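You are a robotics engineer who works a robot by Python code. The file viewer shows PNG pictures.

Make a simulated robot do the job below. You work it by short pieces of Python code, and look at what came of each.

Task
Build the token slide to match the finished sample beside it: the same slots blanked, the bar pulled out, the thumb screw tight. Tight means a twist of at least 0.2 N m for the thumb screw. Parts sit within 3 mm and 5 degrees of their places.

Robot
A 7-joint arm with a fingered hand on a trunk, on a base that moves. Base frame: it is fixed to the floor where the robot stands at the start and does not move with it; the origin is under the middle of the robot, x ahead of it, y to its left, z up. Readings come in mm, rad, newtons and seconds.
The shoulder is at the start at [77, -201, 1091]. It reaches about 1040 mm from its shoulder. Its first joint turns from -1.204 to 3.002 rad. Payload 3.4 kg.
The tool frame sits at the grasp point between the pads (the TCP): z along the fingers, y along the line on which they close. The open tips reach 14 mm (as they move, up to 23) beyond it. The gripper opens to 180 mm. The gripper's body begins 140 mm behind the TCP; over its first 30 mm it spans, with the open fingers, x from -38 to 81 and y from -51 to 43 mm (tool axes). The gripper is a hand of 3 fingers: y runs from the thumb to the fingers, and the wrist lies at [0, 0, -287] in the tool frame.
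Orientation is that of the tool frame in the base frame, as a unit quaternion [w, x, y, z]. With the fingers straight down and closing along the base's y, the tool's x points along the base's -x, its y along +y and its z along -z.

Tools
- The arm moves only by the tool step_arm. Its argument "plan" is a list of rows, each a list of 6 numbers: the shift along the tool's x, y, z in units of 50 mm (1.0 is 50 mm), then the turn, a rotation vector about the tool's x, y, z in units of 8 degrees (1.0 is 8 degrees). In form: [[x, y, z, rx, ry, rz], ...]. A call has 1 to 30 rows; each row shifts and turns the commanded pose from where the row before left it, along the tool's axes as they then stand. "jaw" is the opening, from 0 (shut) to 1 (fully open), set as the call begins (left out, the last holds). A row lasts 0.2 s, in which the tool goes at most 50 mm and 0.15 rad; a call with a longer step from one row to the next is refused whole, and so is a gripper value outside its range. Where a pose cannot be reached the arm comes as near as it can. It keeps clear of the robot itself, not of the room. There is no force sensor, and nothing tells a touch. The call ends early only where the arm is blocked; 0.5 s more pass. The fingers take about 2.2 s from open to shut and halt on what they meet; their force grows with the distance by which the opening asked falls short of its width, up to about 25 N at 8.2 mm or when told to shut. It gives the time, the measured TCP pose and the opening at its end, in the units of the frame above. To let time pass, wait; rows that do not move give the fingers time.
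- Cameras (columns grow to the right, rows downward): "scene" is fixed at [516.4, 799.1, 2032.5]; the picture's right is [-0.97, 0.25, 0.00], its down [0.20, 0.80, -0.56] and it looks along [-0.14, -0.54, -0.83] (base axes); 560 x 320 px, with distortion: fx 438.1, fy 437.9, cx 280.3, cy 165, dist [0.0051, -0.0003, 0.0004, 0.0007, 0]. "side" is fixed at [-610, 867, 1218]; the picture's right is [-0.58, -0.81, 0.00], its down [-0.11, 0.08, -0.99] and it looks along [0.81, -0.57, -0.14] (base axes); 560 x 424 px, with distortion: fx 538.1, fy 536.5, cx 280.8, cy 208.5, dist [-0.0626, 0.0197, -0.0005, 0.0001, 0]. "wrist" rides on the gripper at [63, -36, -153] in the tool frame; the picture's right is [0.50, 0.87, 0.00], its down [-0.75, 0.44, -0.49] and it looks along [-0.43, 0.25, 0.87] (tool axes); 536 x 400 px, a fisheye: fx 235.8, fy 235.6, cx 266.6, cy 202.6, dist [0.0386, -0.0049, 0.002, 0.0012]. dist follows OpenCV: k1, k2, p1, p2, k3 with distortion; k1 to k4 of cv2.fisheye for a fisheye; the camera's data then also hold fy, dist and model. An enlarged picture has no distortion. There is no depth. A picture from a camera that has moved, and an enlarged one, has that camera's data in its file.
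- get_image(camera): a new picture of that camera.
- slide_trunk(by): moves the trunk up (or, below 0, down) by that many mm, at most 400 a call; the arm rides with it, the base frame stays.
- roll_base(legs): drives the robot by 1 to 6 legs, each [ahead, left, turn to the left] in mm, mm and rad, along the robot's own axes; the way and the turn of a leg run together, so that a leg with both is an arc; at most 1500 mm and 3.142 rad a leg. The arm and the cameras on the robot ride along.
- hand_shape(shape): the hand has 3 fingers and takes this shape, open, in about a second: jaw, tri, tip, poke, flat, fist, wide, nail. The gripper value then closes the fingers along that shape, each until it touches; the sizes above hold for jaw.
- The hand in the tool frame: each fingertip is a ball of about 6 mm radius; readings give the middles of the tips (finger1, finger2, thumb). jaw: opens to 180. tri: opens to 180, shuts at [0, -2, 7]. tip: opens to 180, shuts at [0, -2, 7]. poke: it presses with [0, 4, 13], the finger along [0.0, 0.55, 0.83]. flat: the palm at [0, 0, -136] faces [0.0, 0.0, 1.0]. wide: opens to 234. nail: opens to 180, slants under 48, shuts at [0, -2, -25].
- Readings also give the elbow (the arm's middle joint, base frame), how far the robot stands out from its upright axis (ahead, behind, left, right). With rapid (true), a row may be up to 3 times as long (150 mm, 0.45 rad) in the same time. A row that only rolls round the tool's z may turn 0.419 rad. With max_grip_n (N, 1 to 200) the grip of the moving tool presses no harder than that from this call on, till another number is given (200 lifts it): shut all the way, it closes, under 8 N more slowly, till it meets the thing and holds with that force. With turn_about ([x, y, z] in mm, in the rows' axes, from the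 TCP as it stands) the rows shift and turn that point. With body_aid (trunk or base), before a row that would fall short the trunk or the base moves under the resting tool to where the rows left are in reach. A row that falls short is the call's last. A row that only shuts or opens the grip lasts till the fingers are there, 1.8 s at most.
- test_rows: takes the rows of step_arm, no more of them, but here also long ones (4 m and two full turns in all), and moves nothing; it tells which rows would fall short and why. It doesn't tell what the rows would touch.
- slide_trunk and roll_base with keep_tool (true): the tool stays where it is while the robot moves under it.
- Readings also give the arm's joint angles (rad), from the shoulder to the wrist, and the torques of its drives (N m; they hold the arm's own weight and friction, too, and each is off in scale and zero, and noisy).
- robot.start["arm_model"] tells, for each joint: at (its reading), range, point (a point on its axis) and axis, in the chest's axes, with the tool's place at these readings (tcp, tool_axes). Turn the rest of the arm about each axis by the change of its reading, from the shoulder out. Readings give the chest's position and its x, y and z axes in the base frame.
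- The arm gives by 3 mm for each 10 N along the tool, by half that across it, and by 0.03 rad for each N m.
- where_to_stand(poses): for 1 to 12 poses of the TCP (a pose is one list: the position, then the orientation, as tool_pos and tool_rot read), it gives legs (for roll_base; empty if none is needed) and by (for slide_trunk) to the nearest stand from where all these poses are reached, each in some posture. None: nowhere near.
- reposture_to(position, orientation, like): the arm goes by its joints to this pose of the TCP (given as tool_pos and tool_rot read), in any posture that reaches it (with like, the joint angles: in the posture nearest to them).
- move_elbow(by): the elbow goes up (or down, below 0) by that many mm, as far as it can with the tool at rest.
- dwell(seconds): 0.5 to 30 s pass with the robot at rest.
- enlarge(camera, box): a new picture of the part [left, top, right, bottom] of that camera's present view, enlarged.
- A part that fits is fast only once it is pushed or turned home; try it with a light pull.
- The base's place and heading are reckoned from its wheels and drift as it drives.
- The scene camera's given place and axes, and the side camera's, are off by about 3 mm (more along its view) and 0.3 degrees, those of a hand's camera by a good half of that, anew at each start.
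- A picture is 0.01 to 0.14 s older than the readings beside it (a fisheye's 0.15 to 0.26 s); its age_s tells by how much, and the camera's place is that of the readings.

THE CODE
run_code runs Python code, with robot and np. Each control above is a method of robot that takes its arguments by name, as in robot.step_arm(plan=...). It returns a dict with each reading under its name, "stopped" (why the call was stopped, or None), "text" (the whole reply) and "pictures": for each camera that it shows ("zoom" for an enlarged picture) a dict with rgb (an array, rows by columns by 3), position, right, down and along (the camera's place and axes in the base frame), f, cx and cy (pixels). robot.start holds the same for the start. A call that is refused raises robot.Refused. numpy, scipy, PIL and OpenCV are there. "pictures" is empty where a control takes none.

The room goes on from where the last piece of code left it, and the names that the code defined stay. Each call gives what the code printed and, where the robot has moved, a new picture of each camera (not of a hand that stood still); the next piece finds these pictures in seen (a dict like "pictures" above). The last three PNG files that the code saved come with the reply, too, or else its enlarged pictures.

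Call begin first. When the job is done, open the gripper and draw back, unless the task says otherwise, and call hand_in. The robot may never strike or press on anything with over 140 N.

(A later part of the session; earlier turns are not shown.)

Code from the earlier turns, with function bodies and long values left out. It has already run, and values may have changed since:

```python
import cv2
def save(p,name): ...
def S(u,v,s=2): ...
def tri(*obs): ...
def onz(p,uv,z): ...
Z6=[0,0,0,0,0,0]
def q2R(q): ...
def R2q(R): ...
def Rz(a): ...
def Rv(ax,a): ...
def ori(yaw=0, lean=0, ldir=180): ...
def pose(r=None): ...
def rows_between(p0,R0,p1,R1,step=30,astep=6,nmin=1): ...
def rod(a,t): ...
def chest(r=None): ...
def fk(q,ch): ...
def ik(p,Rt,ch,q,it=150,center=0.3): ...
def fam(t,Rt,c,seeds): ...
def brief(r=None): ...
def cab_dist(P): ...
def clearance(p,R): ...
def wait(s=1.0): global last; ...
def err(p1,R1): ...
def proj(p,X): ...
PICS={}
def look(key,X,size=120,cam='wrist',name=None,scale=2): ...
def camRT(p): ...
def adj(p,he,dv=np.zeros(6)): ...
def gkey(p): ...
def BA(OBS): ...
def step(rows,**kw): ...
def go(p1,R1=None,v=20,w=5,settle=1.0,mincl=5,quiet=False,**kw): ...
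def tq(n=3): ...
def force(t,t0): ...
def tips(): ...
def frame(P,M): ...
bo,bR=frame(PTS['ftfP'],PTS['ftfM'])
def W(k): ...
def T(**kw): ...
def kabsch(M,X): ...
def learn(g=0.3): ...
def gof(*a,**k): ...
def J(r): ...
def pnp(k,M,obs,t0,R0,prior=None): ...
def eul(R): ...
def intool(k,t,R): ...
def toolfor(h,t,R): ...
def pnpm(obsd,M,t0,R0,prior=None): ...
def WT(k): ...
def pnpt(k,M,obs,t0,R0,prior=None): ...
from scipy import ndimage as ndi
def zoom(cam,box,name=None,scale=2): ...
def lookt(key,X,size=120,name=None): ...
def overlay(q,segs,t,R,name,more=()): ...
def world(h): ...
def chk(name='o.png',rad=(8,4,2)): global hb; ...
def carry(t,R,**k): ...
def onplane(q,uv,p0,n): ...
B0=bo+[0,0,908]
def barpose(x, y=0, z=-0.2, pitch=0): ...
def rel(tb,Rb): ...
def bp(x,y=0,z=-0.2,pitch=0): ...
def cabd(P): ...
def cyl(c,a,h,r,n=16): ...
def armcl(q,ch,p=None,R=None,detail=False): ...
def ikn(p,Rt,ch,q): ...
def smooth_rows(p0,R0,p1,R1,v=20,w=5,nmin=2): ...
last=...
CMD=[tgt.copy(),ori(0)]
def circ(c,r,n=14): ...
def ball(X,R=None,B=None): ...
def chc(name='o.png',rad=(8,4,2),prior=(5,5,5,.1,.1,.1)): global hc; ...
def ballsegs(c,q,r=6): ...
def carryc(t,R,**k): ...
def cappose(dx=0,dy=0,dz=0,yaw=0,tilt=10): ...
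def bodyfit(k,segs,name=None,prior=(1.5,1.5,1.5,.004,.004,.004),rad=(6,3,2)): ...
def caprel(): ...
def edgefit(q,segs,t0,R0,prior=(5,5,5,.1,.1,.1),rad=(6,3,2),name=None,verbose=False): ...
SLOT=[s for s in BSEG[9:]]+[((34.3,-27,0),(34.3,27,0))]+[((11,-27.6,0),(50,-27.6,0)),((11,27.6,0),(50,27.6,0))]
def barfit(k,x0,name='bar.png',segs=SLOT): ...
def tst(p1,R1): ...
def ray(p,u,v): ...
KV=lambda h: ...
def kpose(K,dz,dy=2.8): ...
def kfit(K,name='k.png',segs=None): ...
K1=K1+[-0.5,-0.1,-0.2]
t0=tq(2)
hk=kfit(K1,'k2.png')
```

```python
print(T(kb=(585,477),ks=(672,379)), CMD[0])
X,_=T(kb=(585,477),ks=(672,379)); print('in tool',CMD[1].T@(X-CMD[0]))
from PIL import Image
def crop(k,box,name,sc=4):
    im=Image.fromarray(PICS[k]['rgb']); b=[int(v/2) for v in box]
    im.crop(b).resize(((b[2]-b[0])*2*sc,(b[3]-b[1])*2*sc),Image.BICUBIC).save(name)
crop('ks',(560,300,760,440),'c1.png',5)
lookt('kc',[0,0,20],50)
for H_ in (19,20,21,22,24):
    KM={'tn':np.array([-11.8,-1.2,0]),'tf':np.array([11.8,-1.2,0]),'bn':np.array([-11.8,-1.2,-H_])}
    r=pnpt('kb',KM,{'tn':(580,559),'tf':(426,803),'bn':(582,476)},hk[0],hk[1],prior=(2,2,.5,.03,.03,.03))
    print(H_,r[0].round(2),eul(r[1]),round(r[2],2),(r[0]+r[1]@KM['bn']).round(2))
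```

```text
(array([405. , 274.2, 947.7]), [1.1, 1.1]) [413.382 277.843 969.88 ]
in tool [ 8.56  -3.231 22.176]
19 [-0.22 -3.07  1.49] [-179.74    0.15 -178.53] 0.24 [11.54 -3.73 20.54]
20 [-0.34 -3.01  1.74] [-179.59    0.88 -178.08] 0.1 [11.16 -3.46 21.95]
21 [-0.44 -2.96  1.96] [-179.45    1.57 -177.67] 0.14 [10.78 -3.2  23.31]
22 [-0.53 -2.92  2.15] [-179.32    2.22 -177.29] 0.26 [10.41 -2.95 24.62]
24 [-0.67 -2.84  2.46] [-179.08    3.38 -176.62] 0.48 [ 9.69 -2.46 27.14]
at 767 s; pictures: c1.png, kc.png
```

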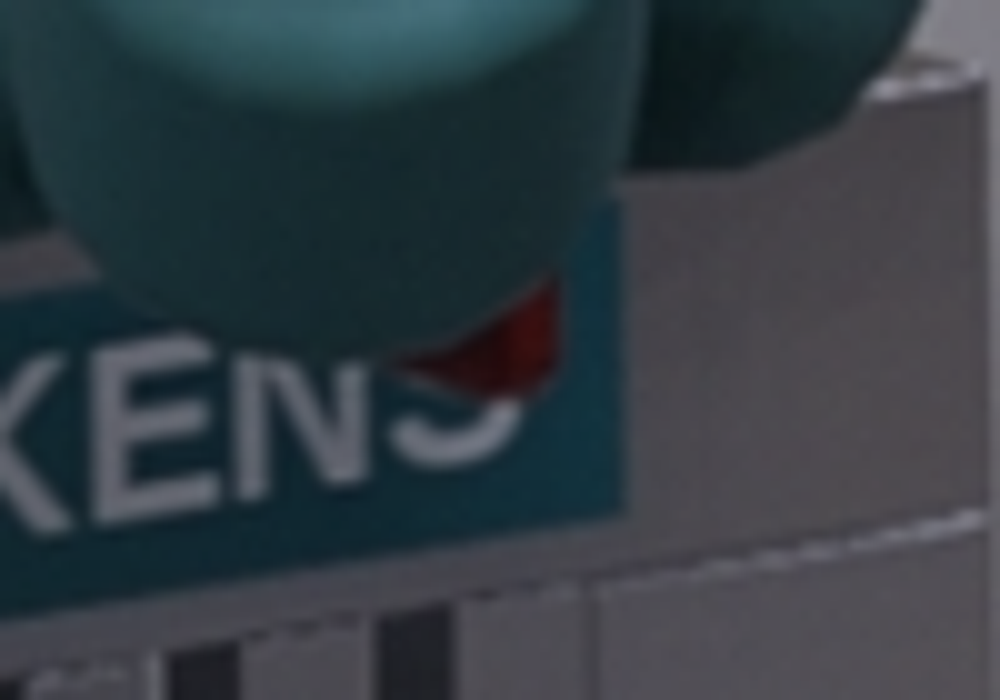

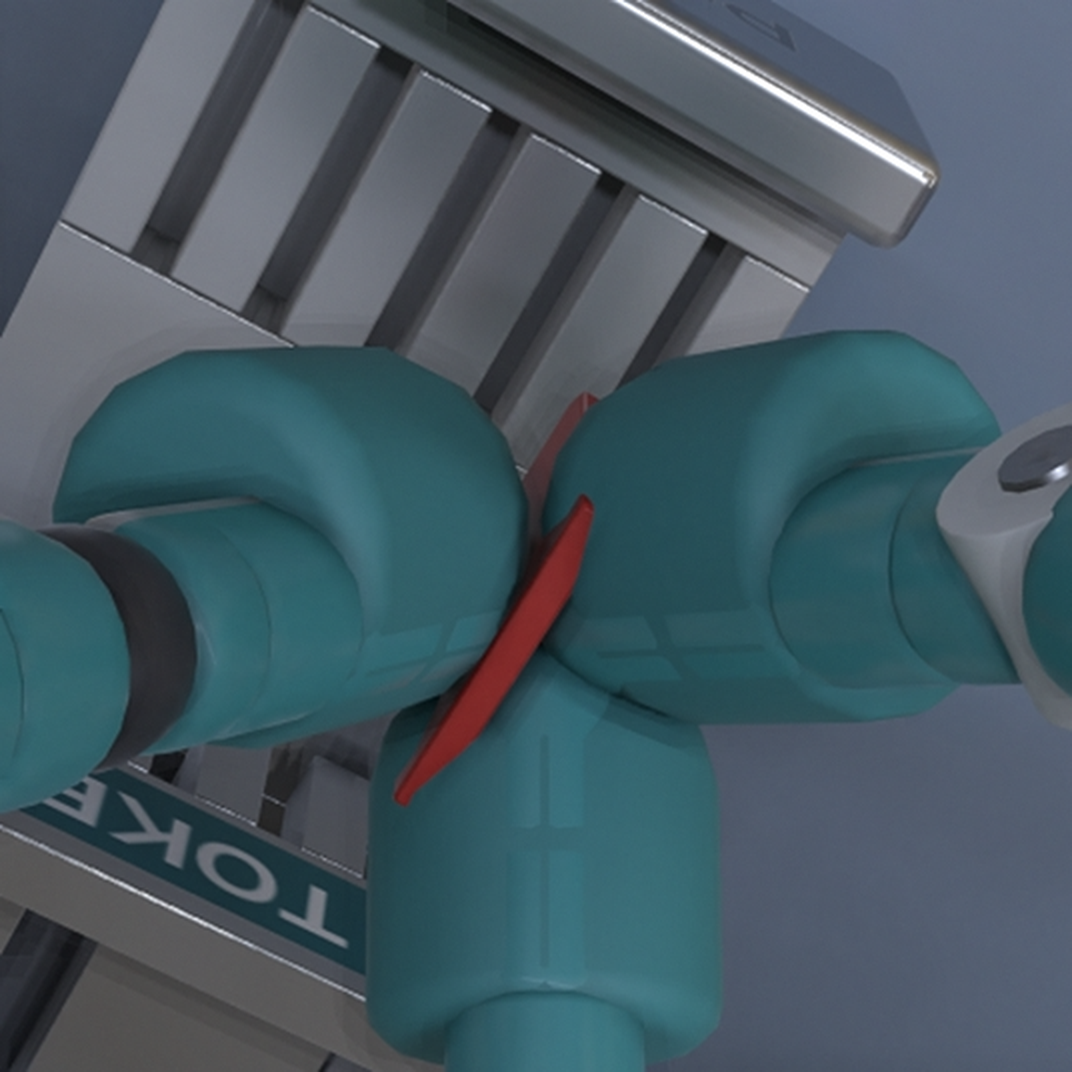

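```python
KM={'tn':np.array([-11.8,-1.2,0]),'tf':np.array([11.8,-1.2,0]),'bn':np.array([-11.8,-1.2,-20.2])}
r=pnpt('kc',KM,{'tn':(581,494),'tf':(394,796),'bn':(582,392)},hk[0],hk[1],prior=(2,2,.5,.03,.03,.03)); hk=r[:2]; print(hk[0].round(2),eul(hk[1]),r[2],hk[0]+hk[1]@KM['bn'])
KSEG=[((-11.8,-1.2,0),(11.8,-1.2,0)),((-11.8,-1.2,0),(-11.8,-1.2,-20.2)),((-11.8,-1.2,-20.2),(11.8,-1.2,-20.2)),((-11.8,-1.2,-20.2),(-11.8,1.2,-20.2))]
def visible(q,segs,t,R):
    # split in short pieces, drop those under the (teal/red) fingers
    rgb=q['rgb'].astype(float); sat=(rgb.max(2)-rgb.min(2))/(rgb.max(2)+1)
    m=ndi.binary_dilation(((rgb[...,1]-rgb[...,0])/(rgb[...,1]+1)>0.3)|((rgb[...,0]-rgb[...,1])/(rgb[...,0]+1)>0.3),iterations=5)
    out=[]
    for a,b in segs:
        a=np.array(a,float);b=np.array(b,float);n=max(1,int(np.linalg.norm(b-a)/3))
        for i in range(n):
            s0,s1=a+(b-a)*i/n,a+(b-a)*(i+1)/n; U=proj(q,t+np.array([s0,s1])@R.T).round().astype(int)
            if U.min()>=0 and U.max()<m.shape[0] and not m[U[:,1],U[:,0]].any(): out.append((s0,s1))
    return out
L4=[((9.6,y0,0),(9.6,y1,0)) for y0,y1 in [(-27,-22),(-18,-12),(-8,-2),(2,8),(12,18),(22,27)]]
BX=-66.5; BOFF=np.array([-1.1,-0.5,0.])
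def slotrel(ys,name='sl.png',size=95):
    global BOFF
    lookt('sl',[8,-8,25] if ys>0 else [8,8,25],size,name); q=WT('sl'); p,R=CMD
    t0_=R.T@(B0+BOFF+bR@[BX,0,-0.3]-p); R0=R.T@bR
    sg=visible(q,SLOT+L4,t0_,R0)
    h=edgefit(q,sg,t0_,R0,prior=(2,2,1,.005,.005,.008),rad=(10,5,2))
    overlay(q,sg,h[0],h[1],name,more=[(KSEG,hk[0],hk[1],(0,255,0))])
    c=h[1].T@(hk[0]+hk[1]@[0,0,-20.2]-h[0])-[21.95,ys,0]
    off=p+R@h[0]-(B0+bR@[BX,0,-0.3])
    print('fit',h[2],'bar off',off.round(1),'blank bottom centre - slot centre',c.round(2),'rot',eul(h[1].T@hk[1])); BOFF=off
    return c,h[1].T@hk[1]
def slotpose(ys,dz,d=(0,0),yaw=0,pitch=0):
    Rr=bR@Rz(yaw)@Rv([0,1,0],pitch)
    return toolfor(hk,B0+BOFF+bR@[BX+21.95+d[0],ys+d[1],dz-0.3]+Rr@[0,0,20.2],Rr)
slotrel(10,'s0.png')
gof(*slotpose(10,15),v=8,w=2); slotrel(10,'s1.png')
go(*slotpose(10,6),v=5,w=2); slotrel(10,'s2.png')
```

```text
[-0.32 -3.08  1.62] [ 180.      1.19 -178.24] 0.13854566204982696 [11.058 -3.658 22.088]
fit (0.28, 0.91) bar off [-3.3 -0.3 -0.2] blank bottom centre - slot centre [ 3.98 -0.62 40.53] rot [-0.51 -1.15  1.89]
go [409.9 278.7 944.3] err [ 0.9  1.  -2. ] [ 0.19 -0.23 -0.25] cl 96 q [ 1.42  0.5  -1.75  2.06  1.34 -1.45 -0.03] elb [ 323.  -60. 1295.] w 2.4
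fit (0.36, 0.77) bar off [-1.4 -0.7  0.2] blank bottom centre - slot centre [-1.45  0.69 14.03] rot [-0.3   0.    0.08]
go [411.7 278.3 935.6] err [ 0.3 -2.  -0. ] [ 0.19 -0.23 -0.25] cl 94 q [ 1.41  0.5  -1.76  2.05  1.33 -1.44 -0.04] elb [ 319.  -59. 1291.] w 2.4
fit (0.28, 0.71) bar off [-1.8  0.8  0.1] blank bottom centre - slot centre [ 0.32 -1.62  6.14] rot [-0.35  0.04  0.05]
at 772 s; pictures: scene, wrist, side, s0.png, s1.png, s2.png
```

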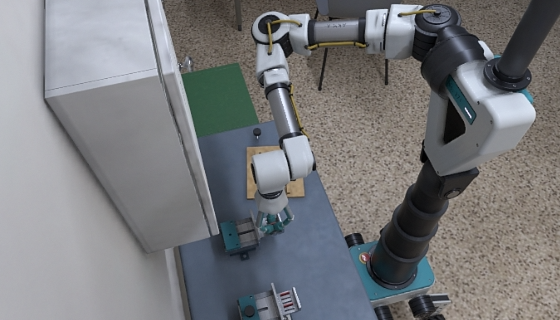

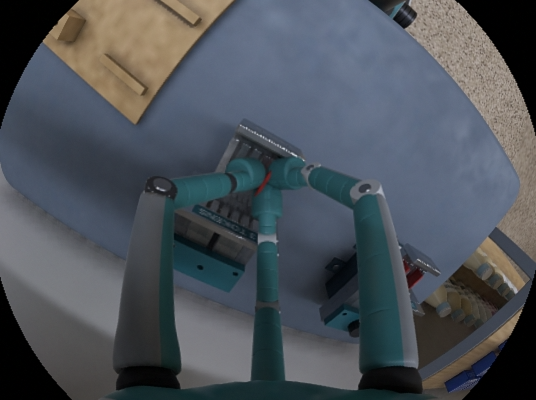

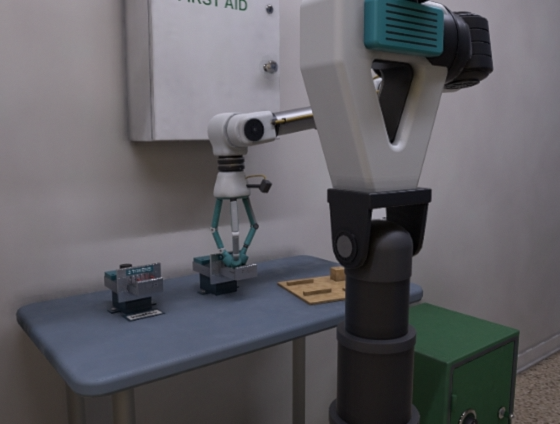

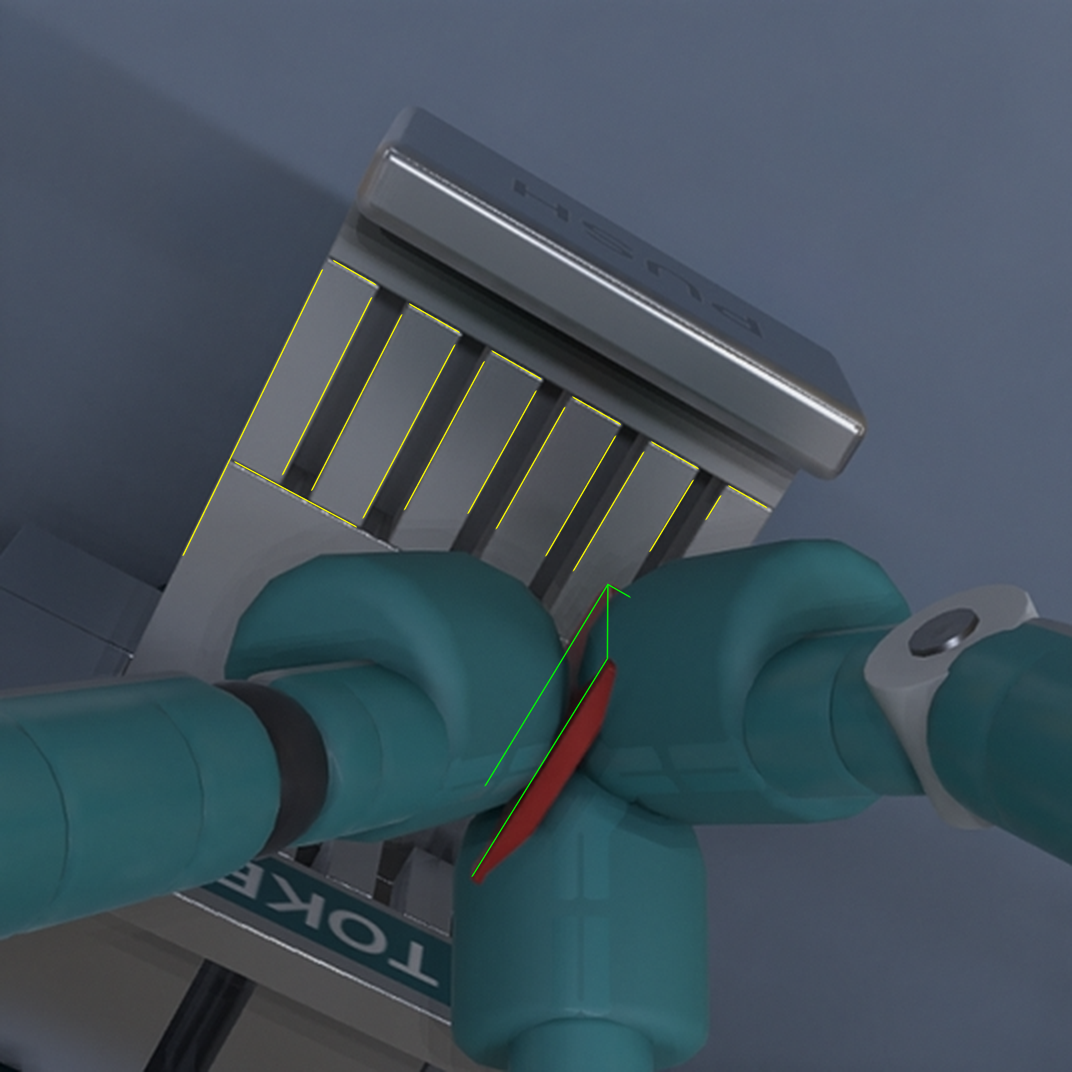

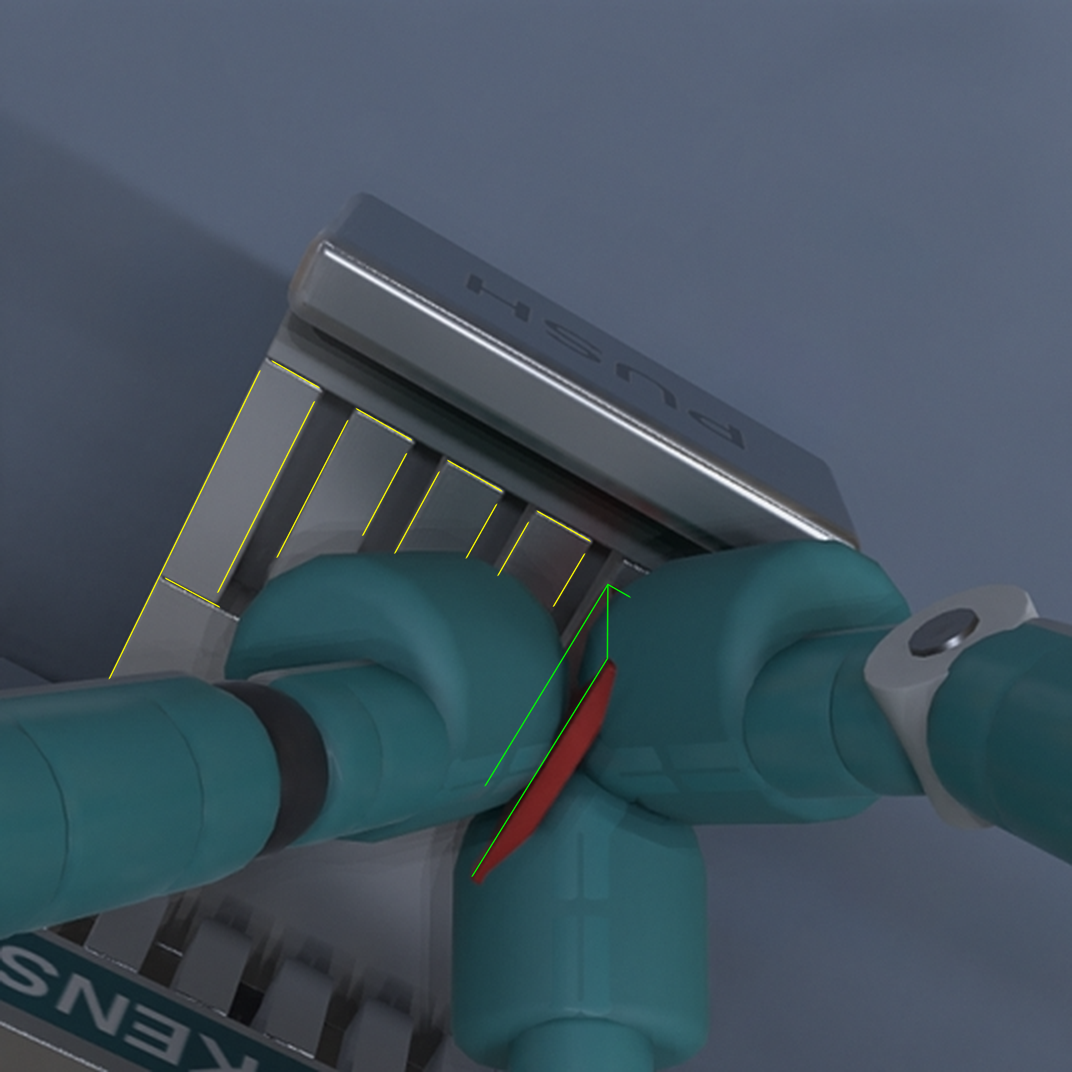

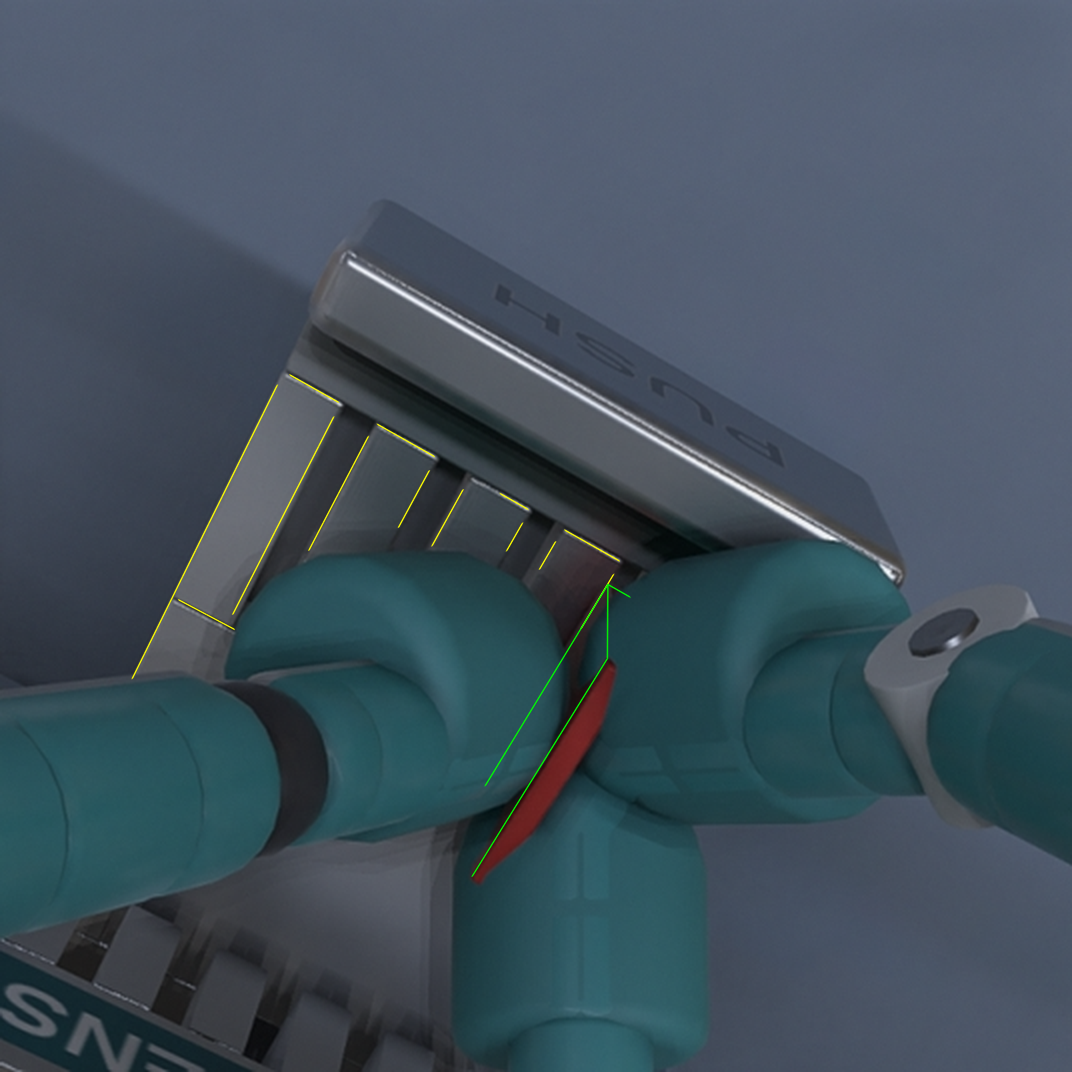

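```python
def nudge(d,v=2): go(CMD[0]+bR@np.array(d,float),v=v,quiet=True)
nudge([-0.3,1.4,-1.5]); c,_=slotrel(10,'s1.png')
look('ks',CMD[0]+[0,0,-15],80,'side'); look('ksc',CMD[0]+[0,0,-15],80,'scene')
```

```text
fit (0.27, 0.73) bar off [-2.2  0.5  0.1] blank bottom centre - slot centre [ 0.43 -0.01  4.59] rot [-0.34  0.04  0.05]
at 774 s; pictures: scene, wrist, side, s1.png, ks.png, ksc.png
```

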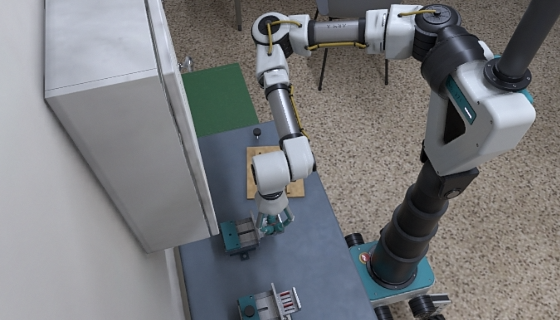

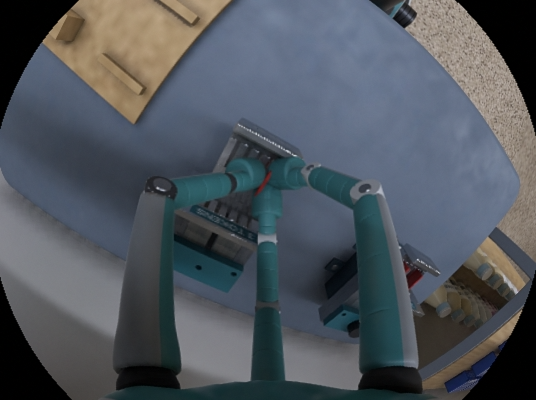

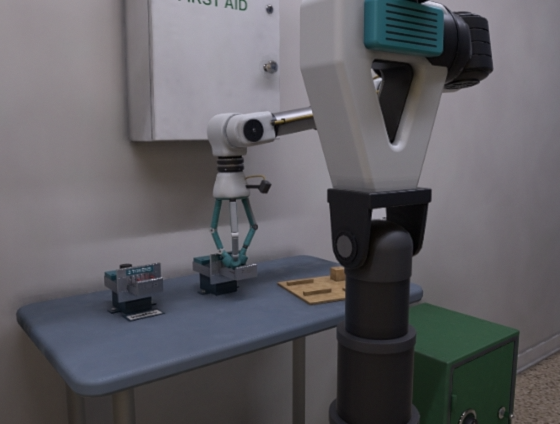

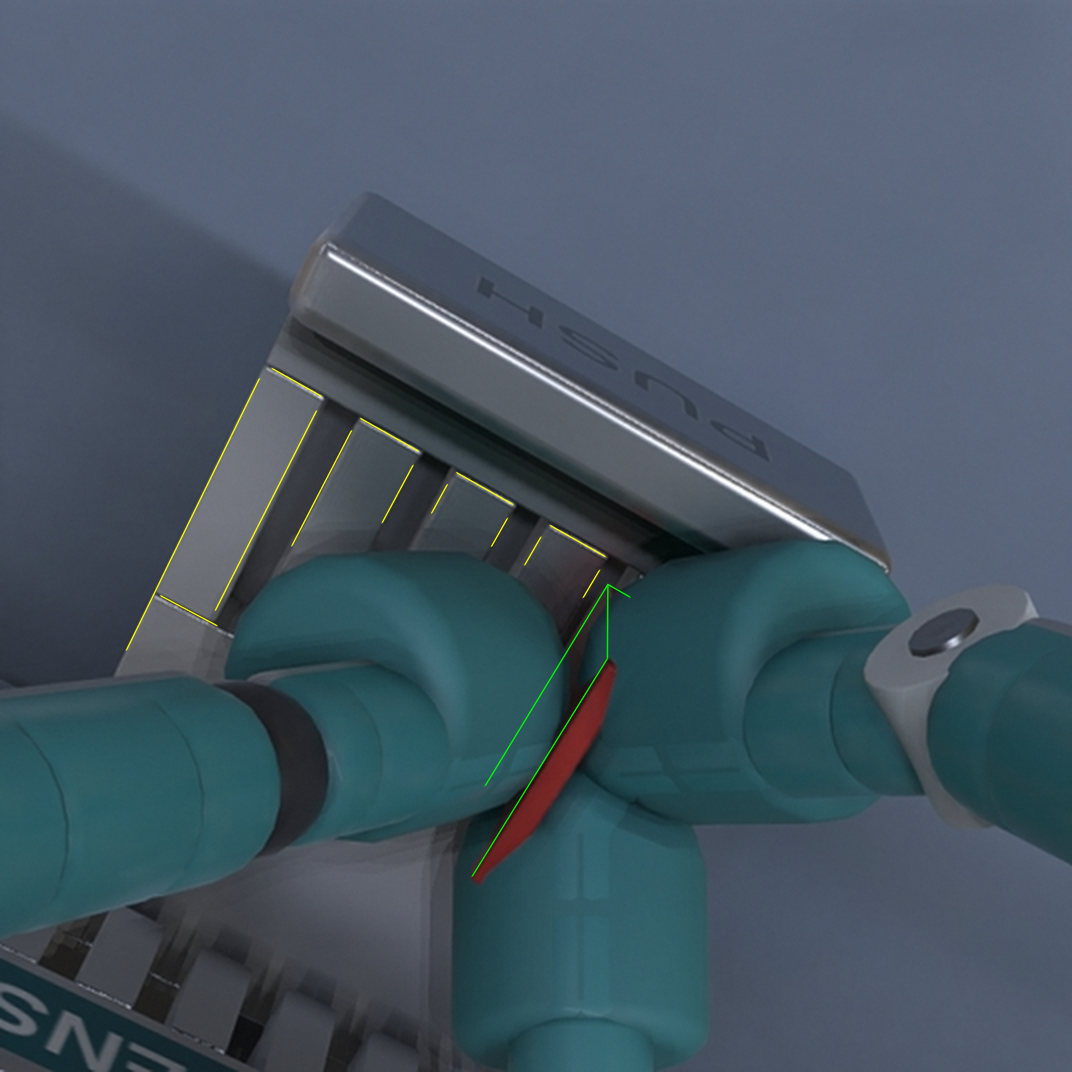

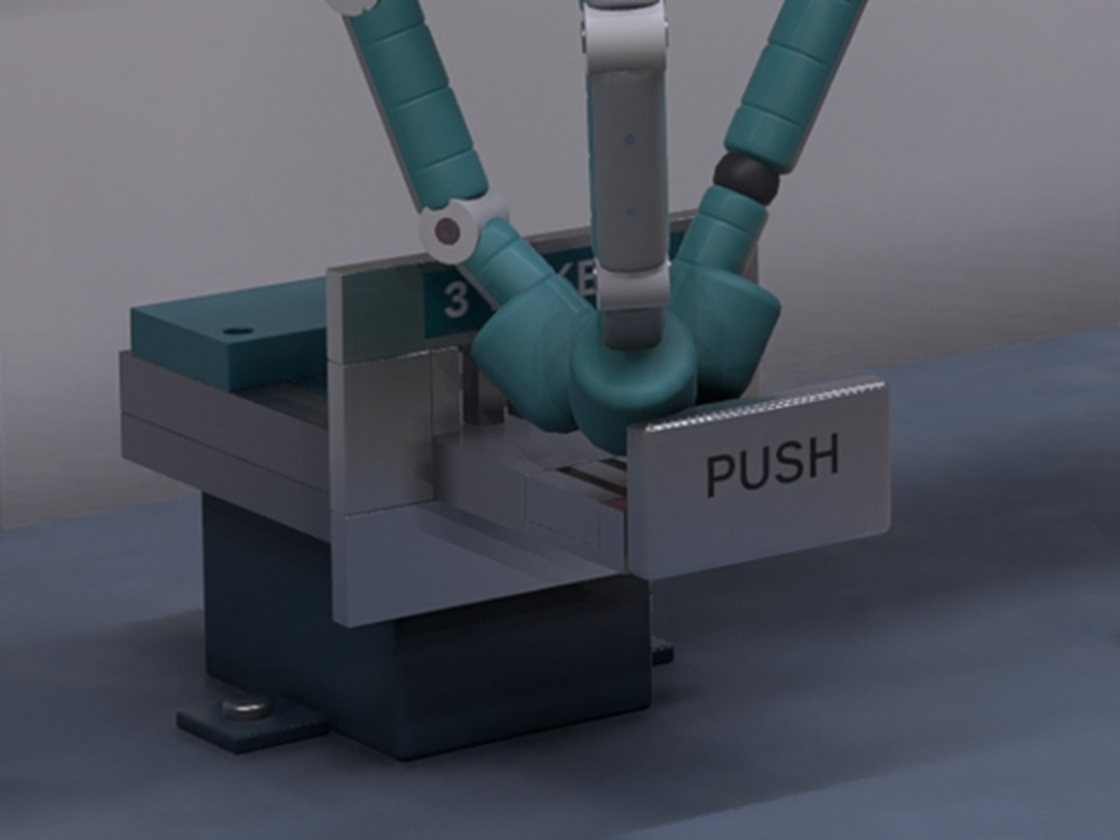

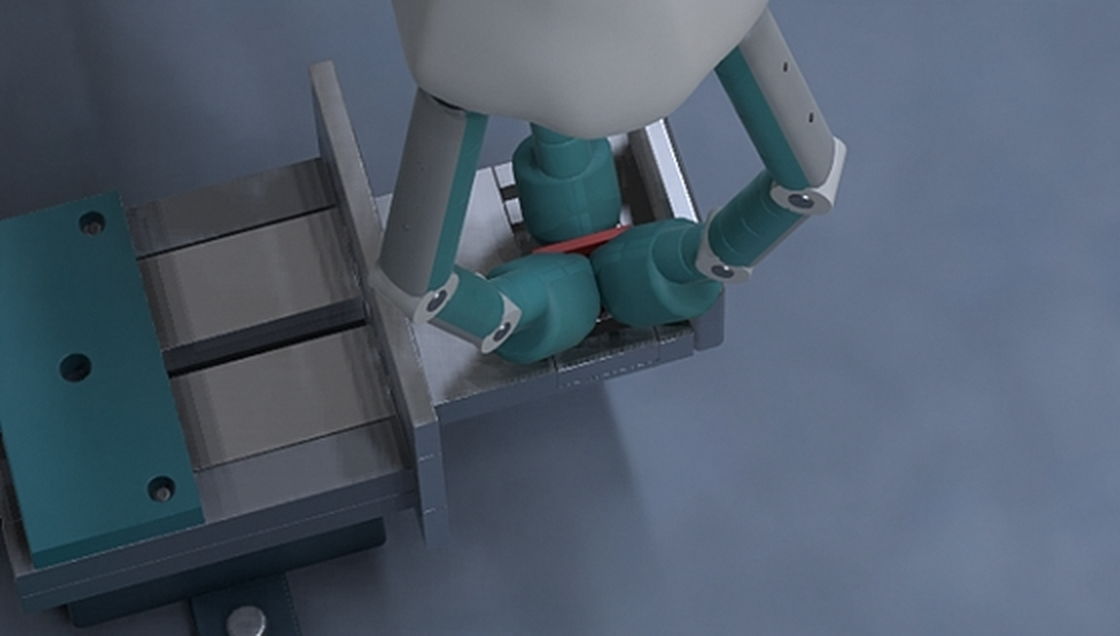

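```python
SX=CMD[0]+[0,0,-15]; REF=PICS['ks']['rgb'].astype(np.float32).mean(2)
def shift(im,ref,box):
    x0,y0,x1,y1=[v//2 for v in box]; m=14
    r=cv2.matchTemplate(im[y0-m:y1+m,x0-m:x1+m],ref[y0:y1,x0:x1],cv2.TM_CCOEFF_NORMED); j,i=np.unravel_index(r.argmax(),r.shape)
    def sub(a,b,c): return 0.5*(a-c)/(a-2*b+c)
    di=sub(*r[j,i-1:i+2]) if 0<i<2*m else 0; dj=sub(*r[j-1:j+2,i]) if 0<j<2*m else 0
    return (np.array([i+di-m,j+dj-m])/2.6).round(2)   # mm right, down
def watch():
    im=look('ks',SX,80,'side')['rgb'].astype(np.float32).mean(2)
    a=shift(im,REF,(690,430,900,590)); b=shift(im,REF,(120,290,300,370)); print('   handle shift',a,'cap shift',b); return a,b
t0=tq(3)
nudge([-0.4,0,-3]); c,_=slotrel(10,'s1.png'); watch(); print(force(tq(2),t0).round(1))
```

```text
fit (0.33, 0.73) bar off [-2.2 -0.   0.3] blank bottom centre - slot centre [0.11 0.56 1.37] rot [-0.27  0.03  0.04]
   handle shift [0. 0.] cap shift [ 0.01 -0.  ]
[-0.  -0.   0.1]
at 778 s; pictures: scene, wrist, side, s1.png, ks.png
```

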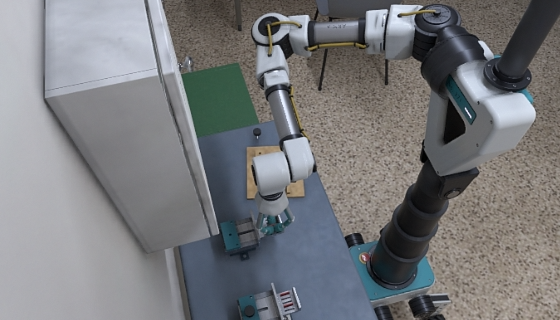

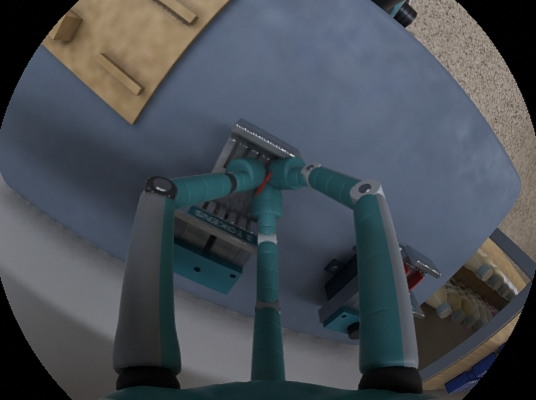

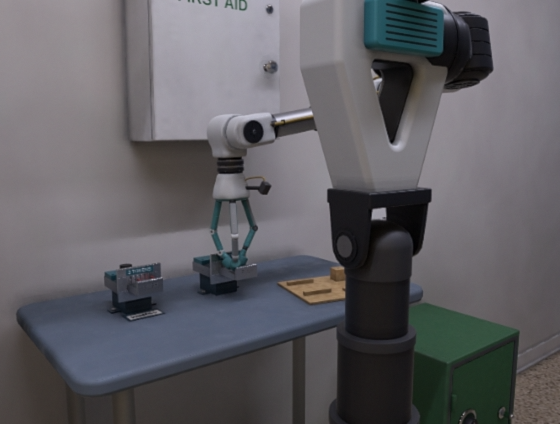

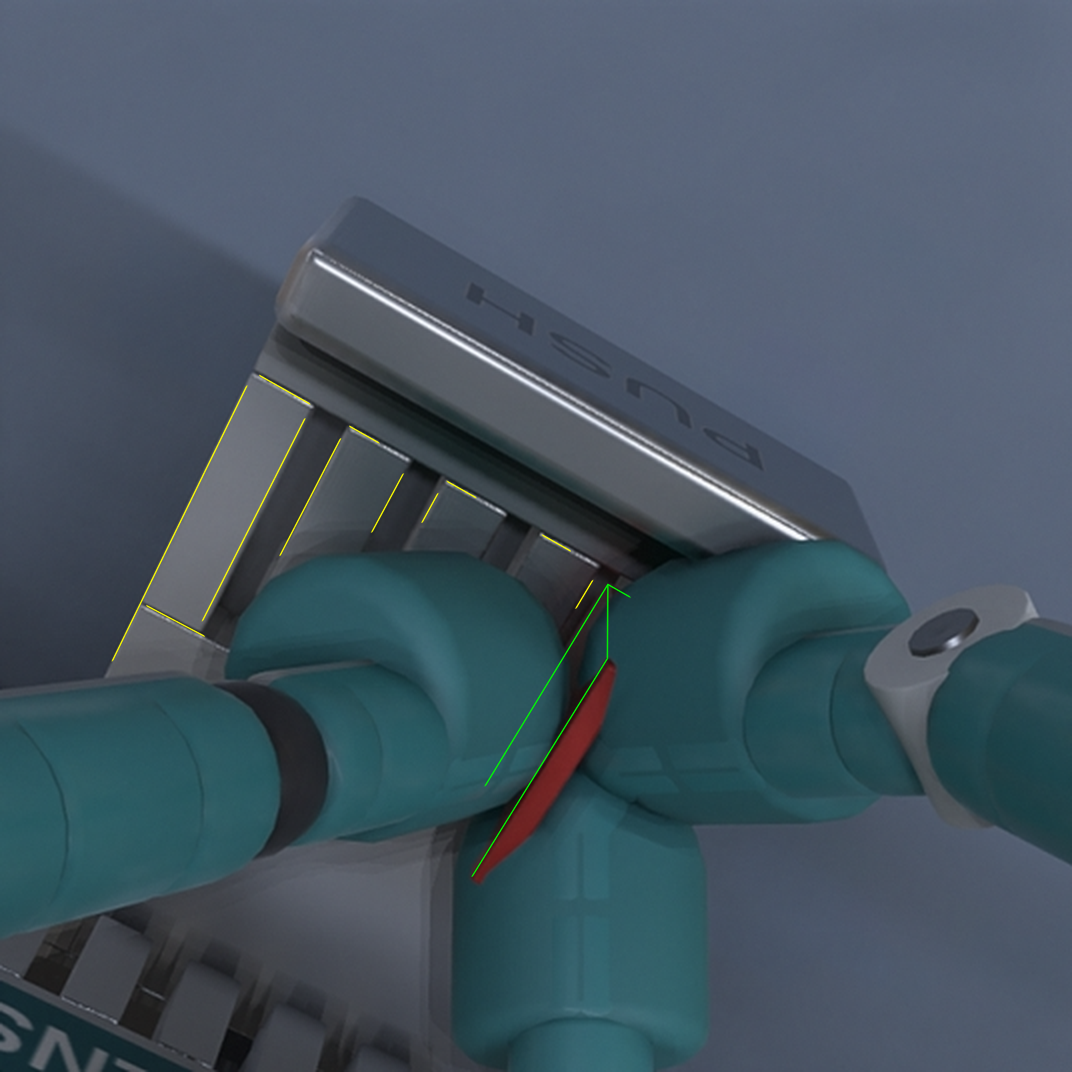

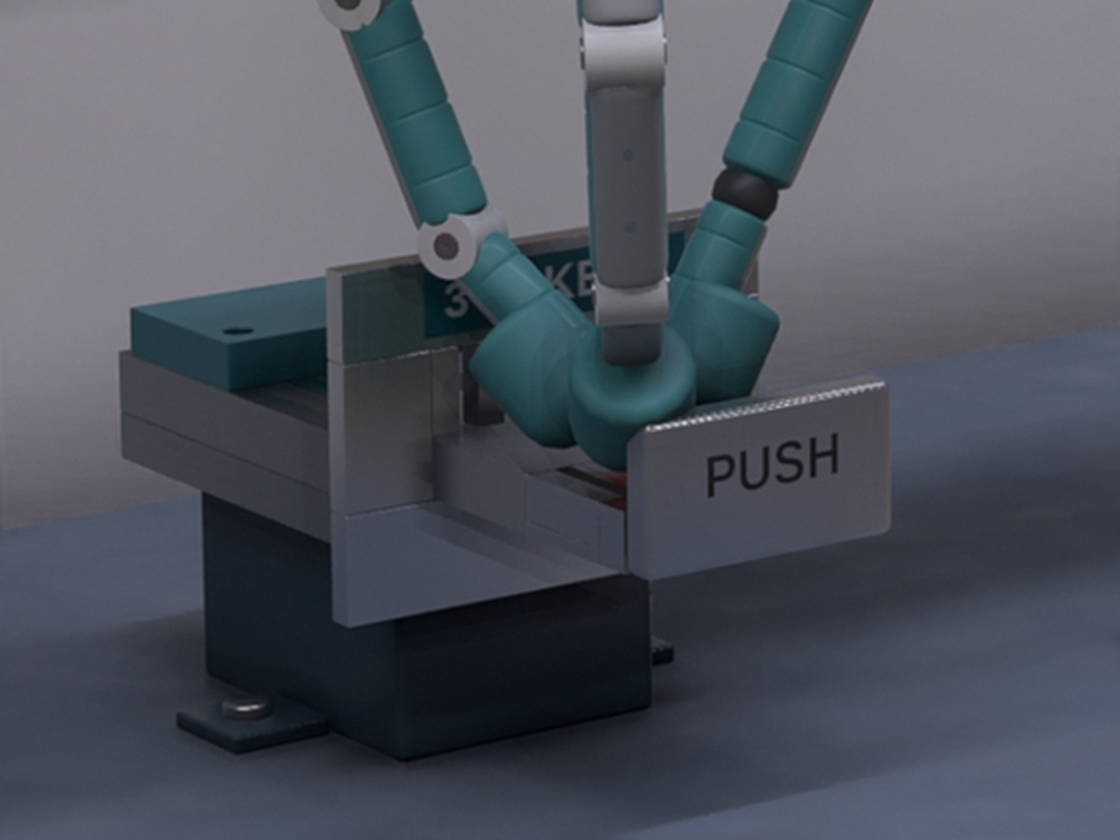

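```python
nudge([0,-0.55,-0.3]); c,_=slotrel(10,'s1.png'); watch()
if abs(c[1])<0.35 and abs(c[0])<0.4:
    nudge([-c[0]*0.5,-c[1]*0.5,-2]); c,_=slotrel(10,'s1.png'); a,b=watch(); print(force(tq(2),t0).round(1))
lookt('kc',[8,-3,20],40); crop('kc',(400,350,750,700),'c1.png',3)
```

```text
fit (0.26, 0.77) bar off [-2.5  0.2  0.6] blank bottom centre - slot centre [ 0.42 -0.28  0.79] rot [-0.32  0.03  0.04]
   handle shift [0. 0.] cap shift [0.01 0.  ]
at 780 s; pictures: scene, wrist, side, ks.png, kc.png, c1.png
```

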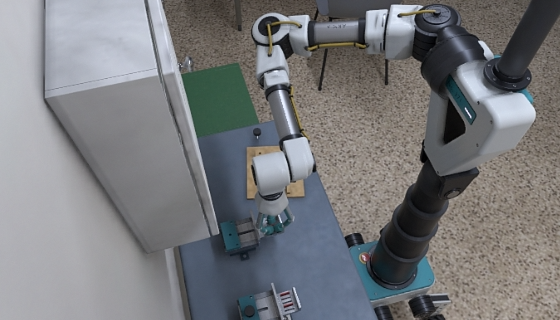

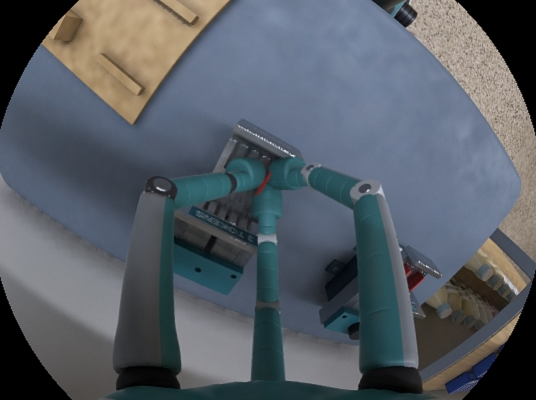

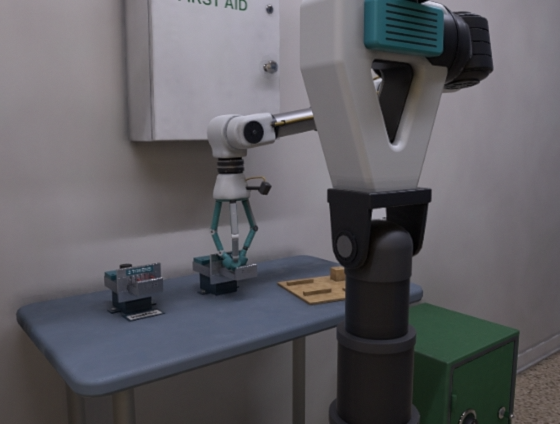

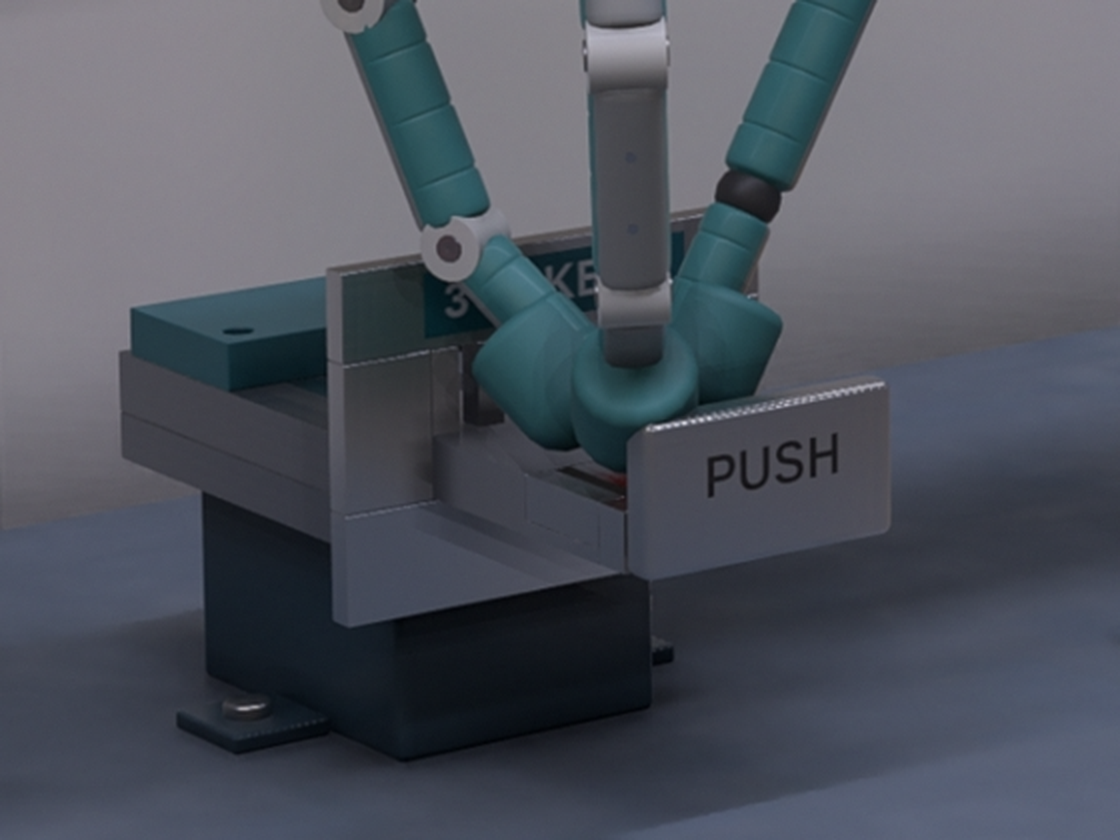

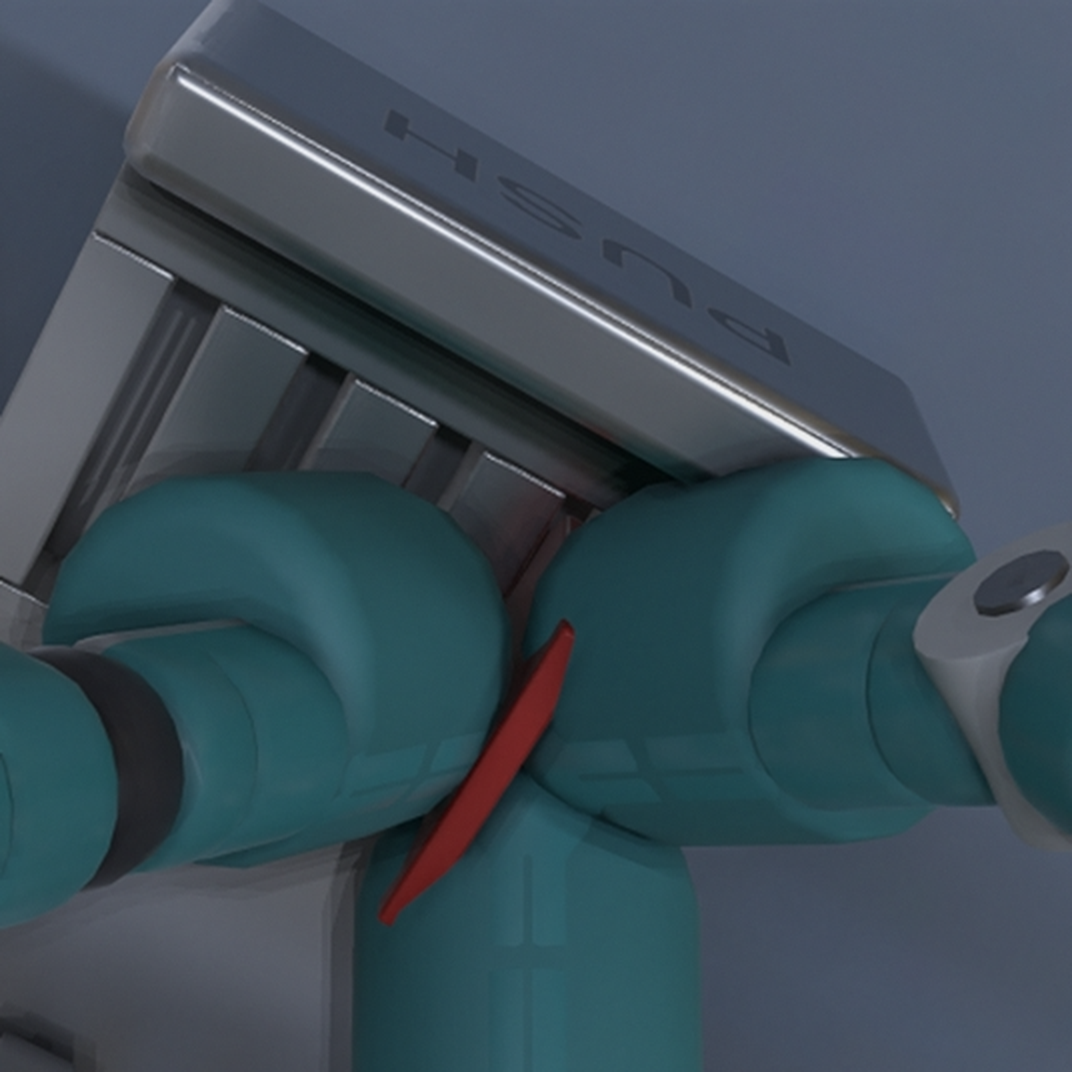

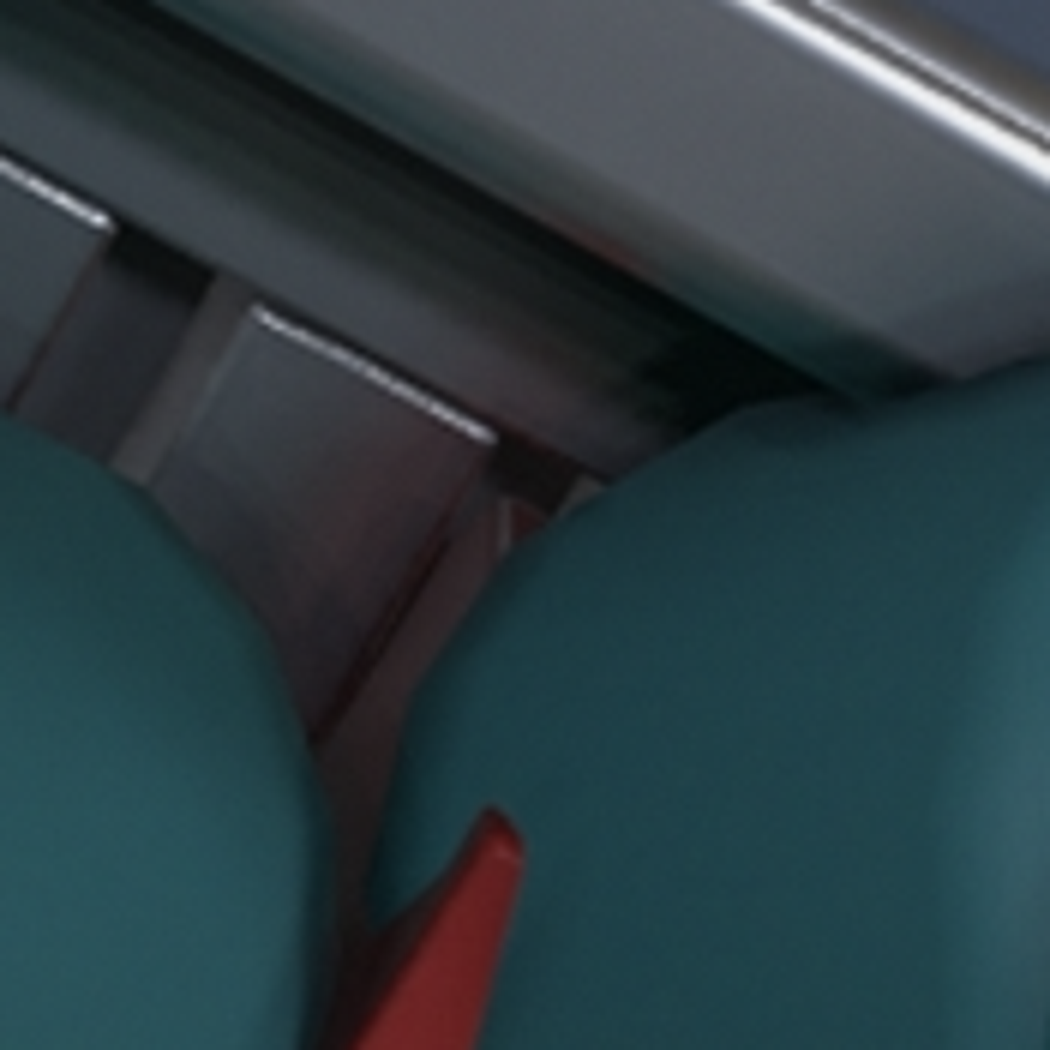

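```python
nudge([-0.4,0.05,-1.8]); c,_=slotrel(10,'s1.png'); a,b=watch()
if a[1]<0.4:
    nudge([0,0,-2]); c,_=slotrel(10,'s1.png'); a,b=watch()
print(force(tq(2),t0).round(1))
lookt('kc',[8,-3,20],40); crop('kc',(400,350,750,700),'c1.png',3)
```

```text
fit (0.22, 0.75) bar off [-2.3  0.7  0.3] blank bottom centre - slot centre [-0.3  -0.66 -0.71] rot [-0.29 -0.03  0.  ]
   handle shift [0.02 0.01] cap shift [ 0.01 -0.01]
fit (0.2, 0.77) bar off [-2.7  1.8  0.5] blank bottom centre - slot centre [ 0.07 -1.77 -2.91] rot [-0.4   0.02  0.02]
   handle shift [0.51 3.92] cap shift [-0.11 -0.24]
[-0.4 -0.2  1.5]
at 784 s; pictures: scene, wrist, side, ks.png, kc.png, c1.png
```

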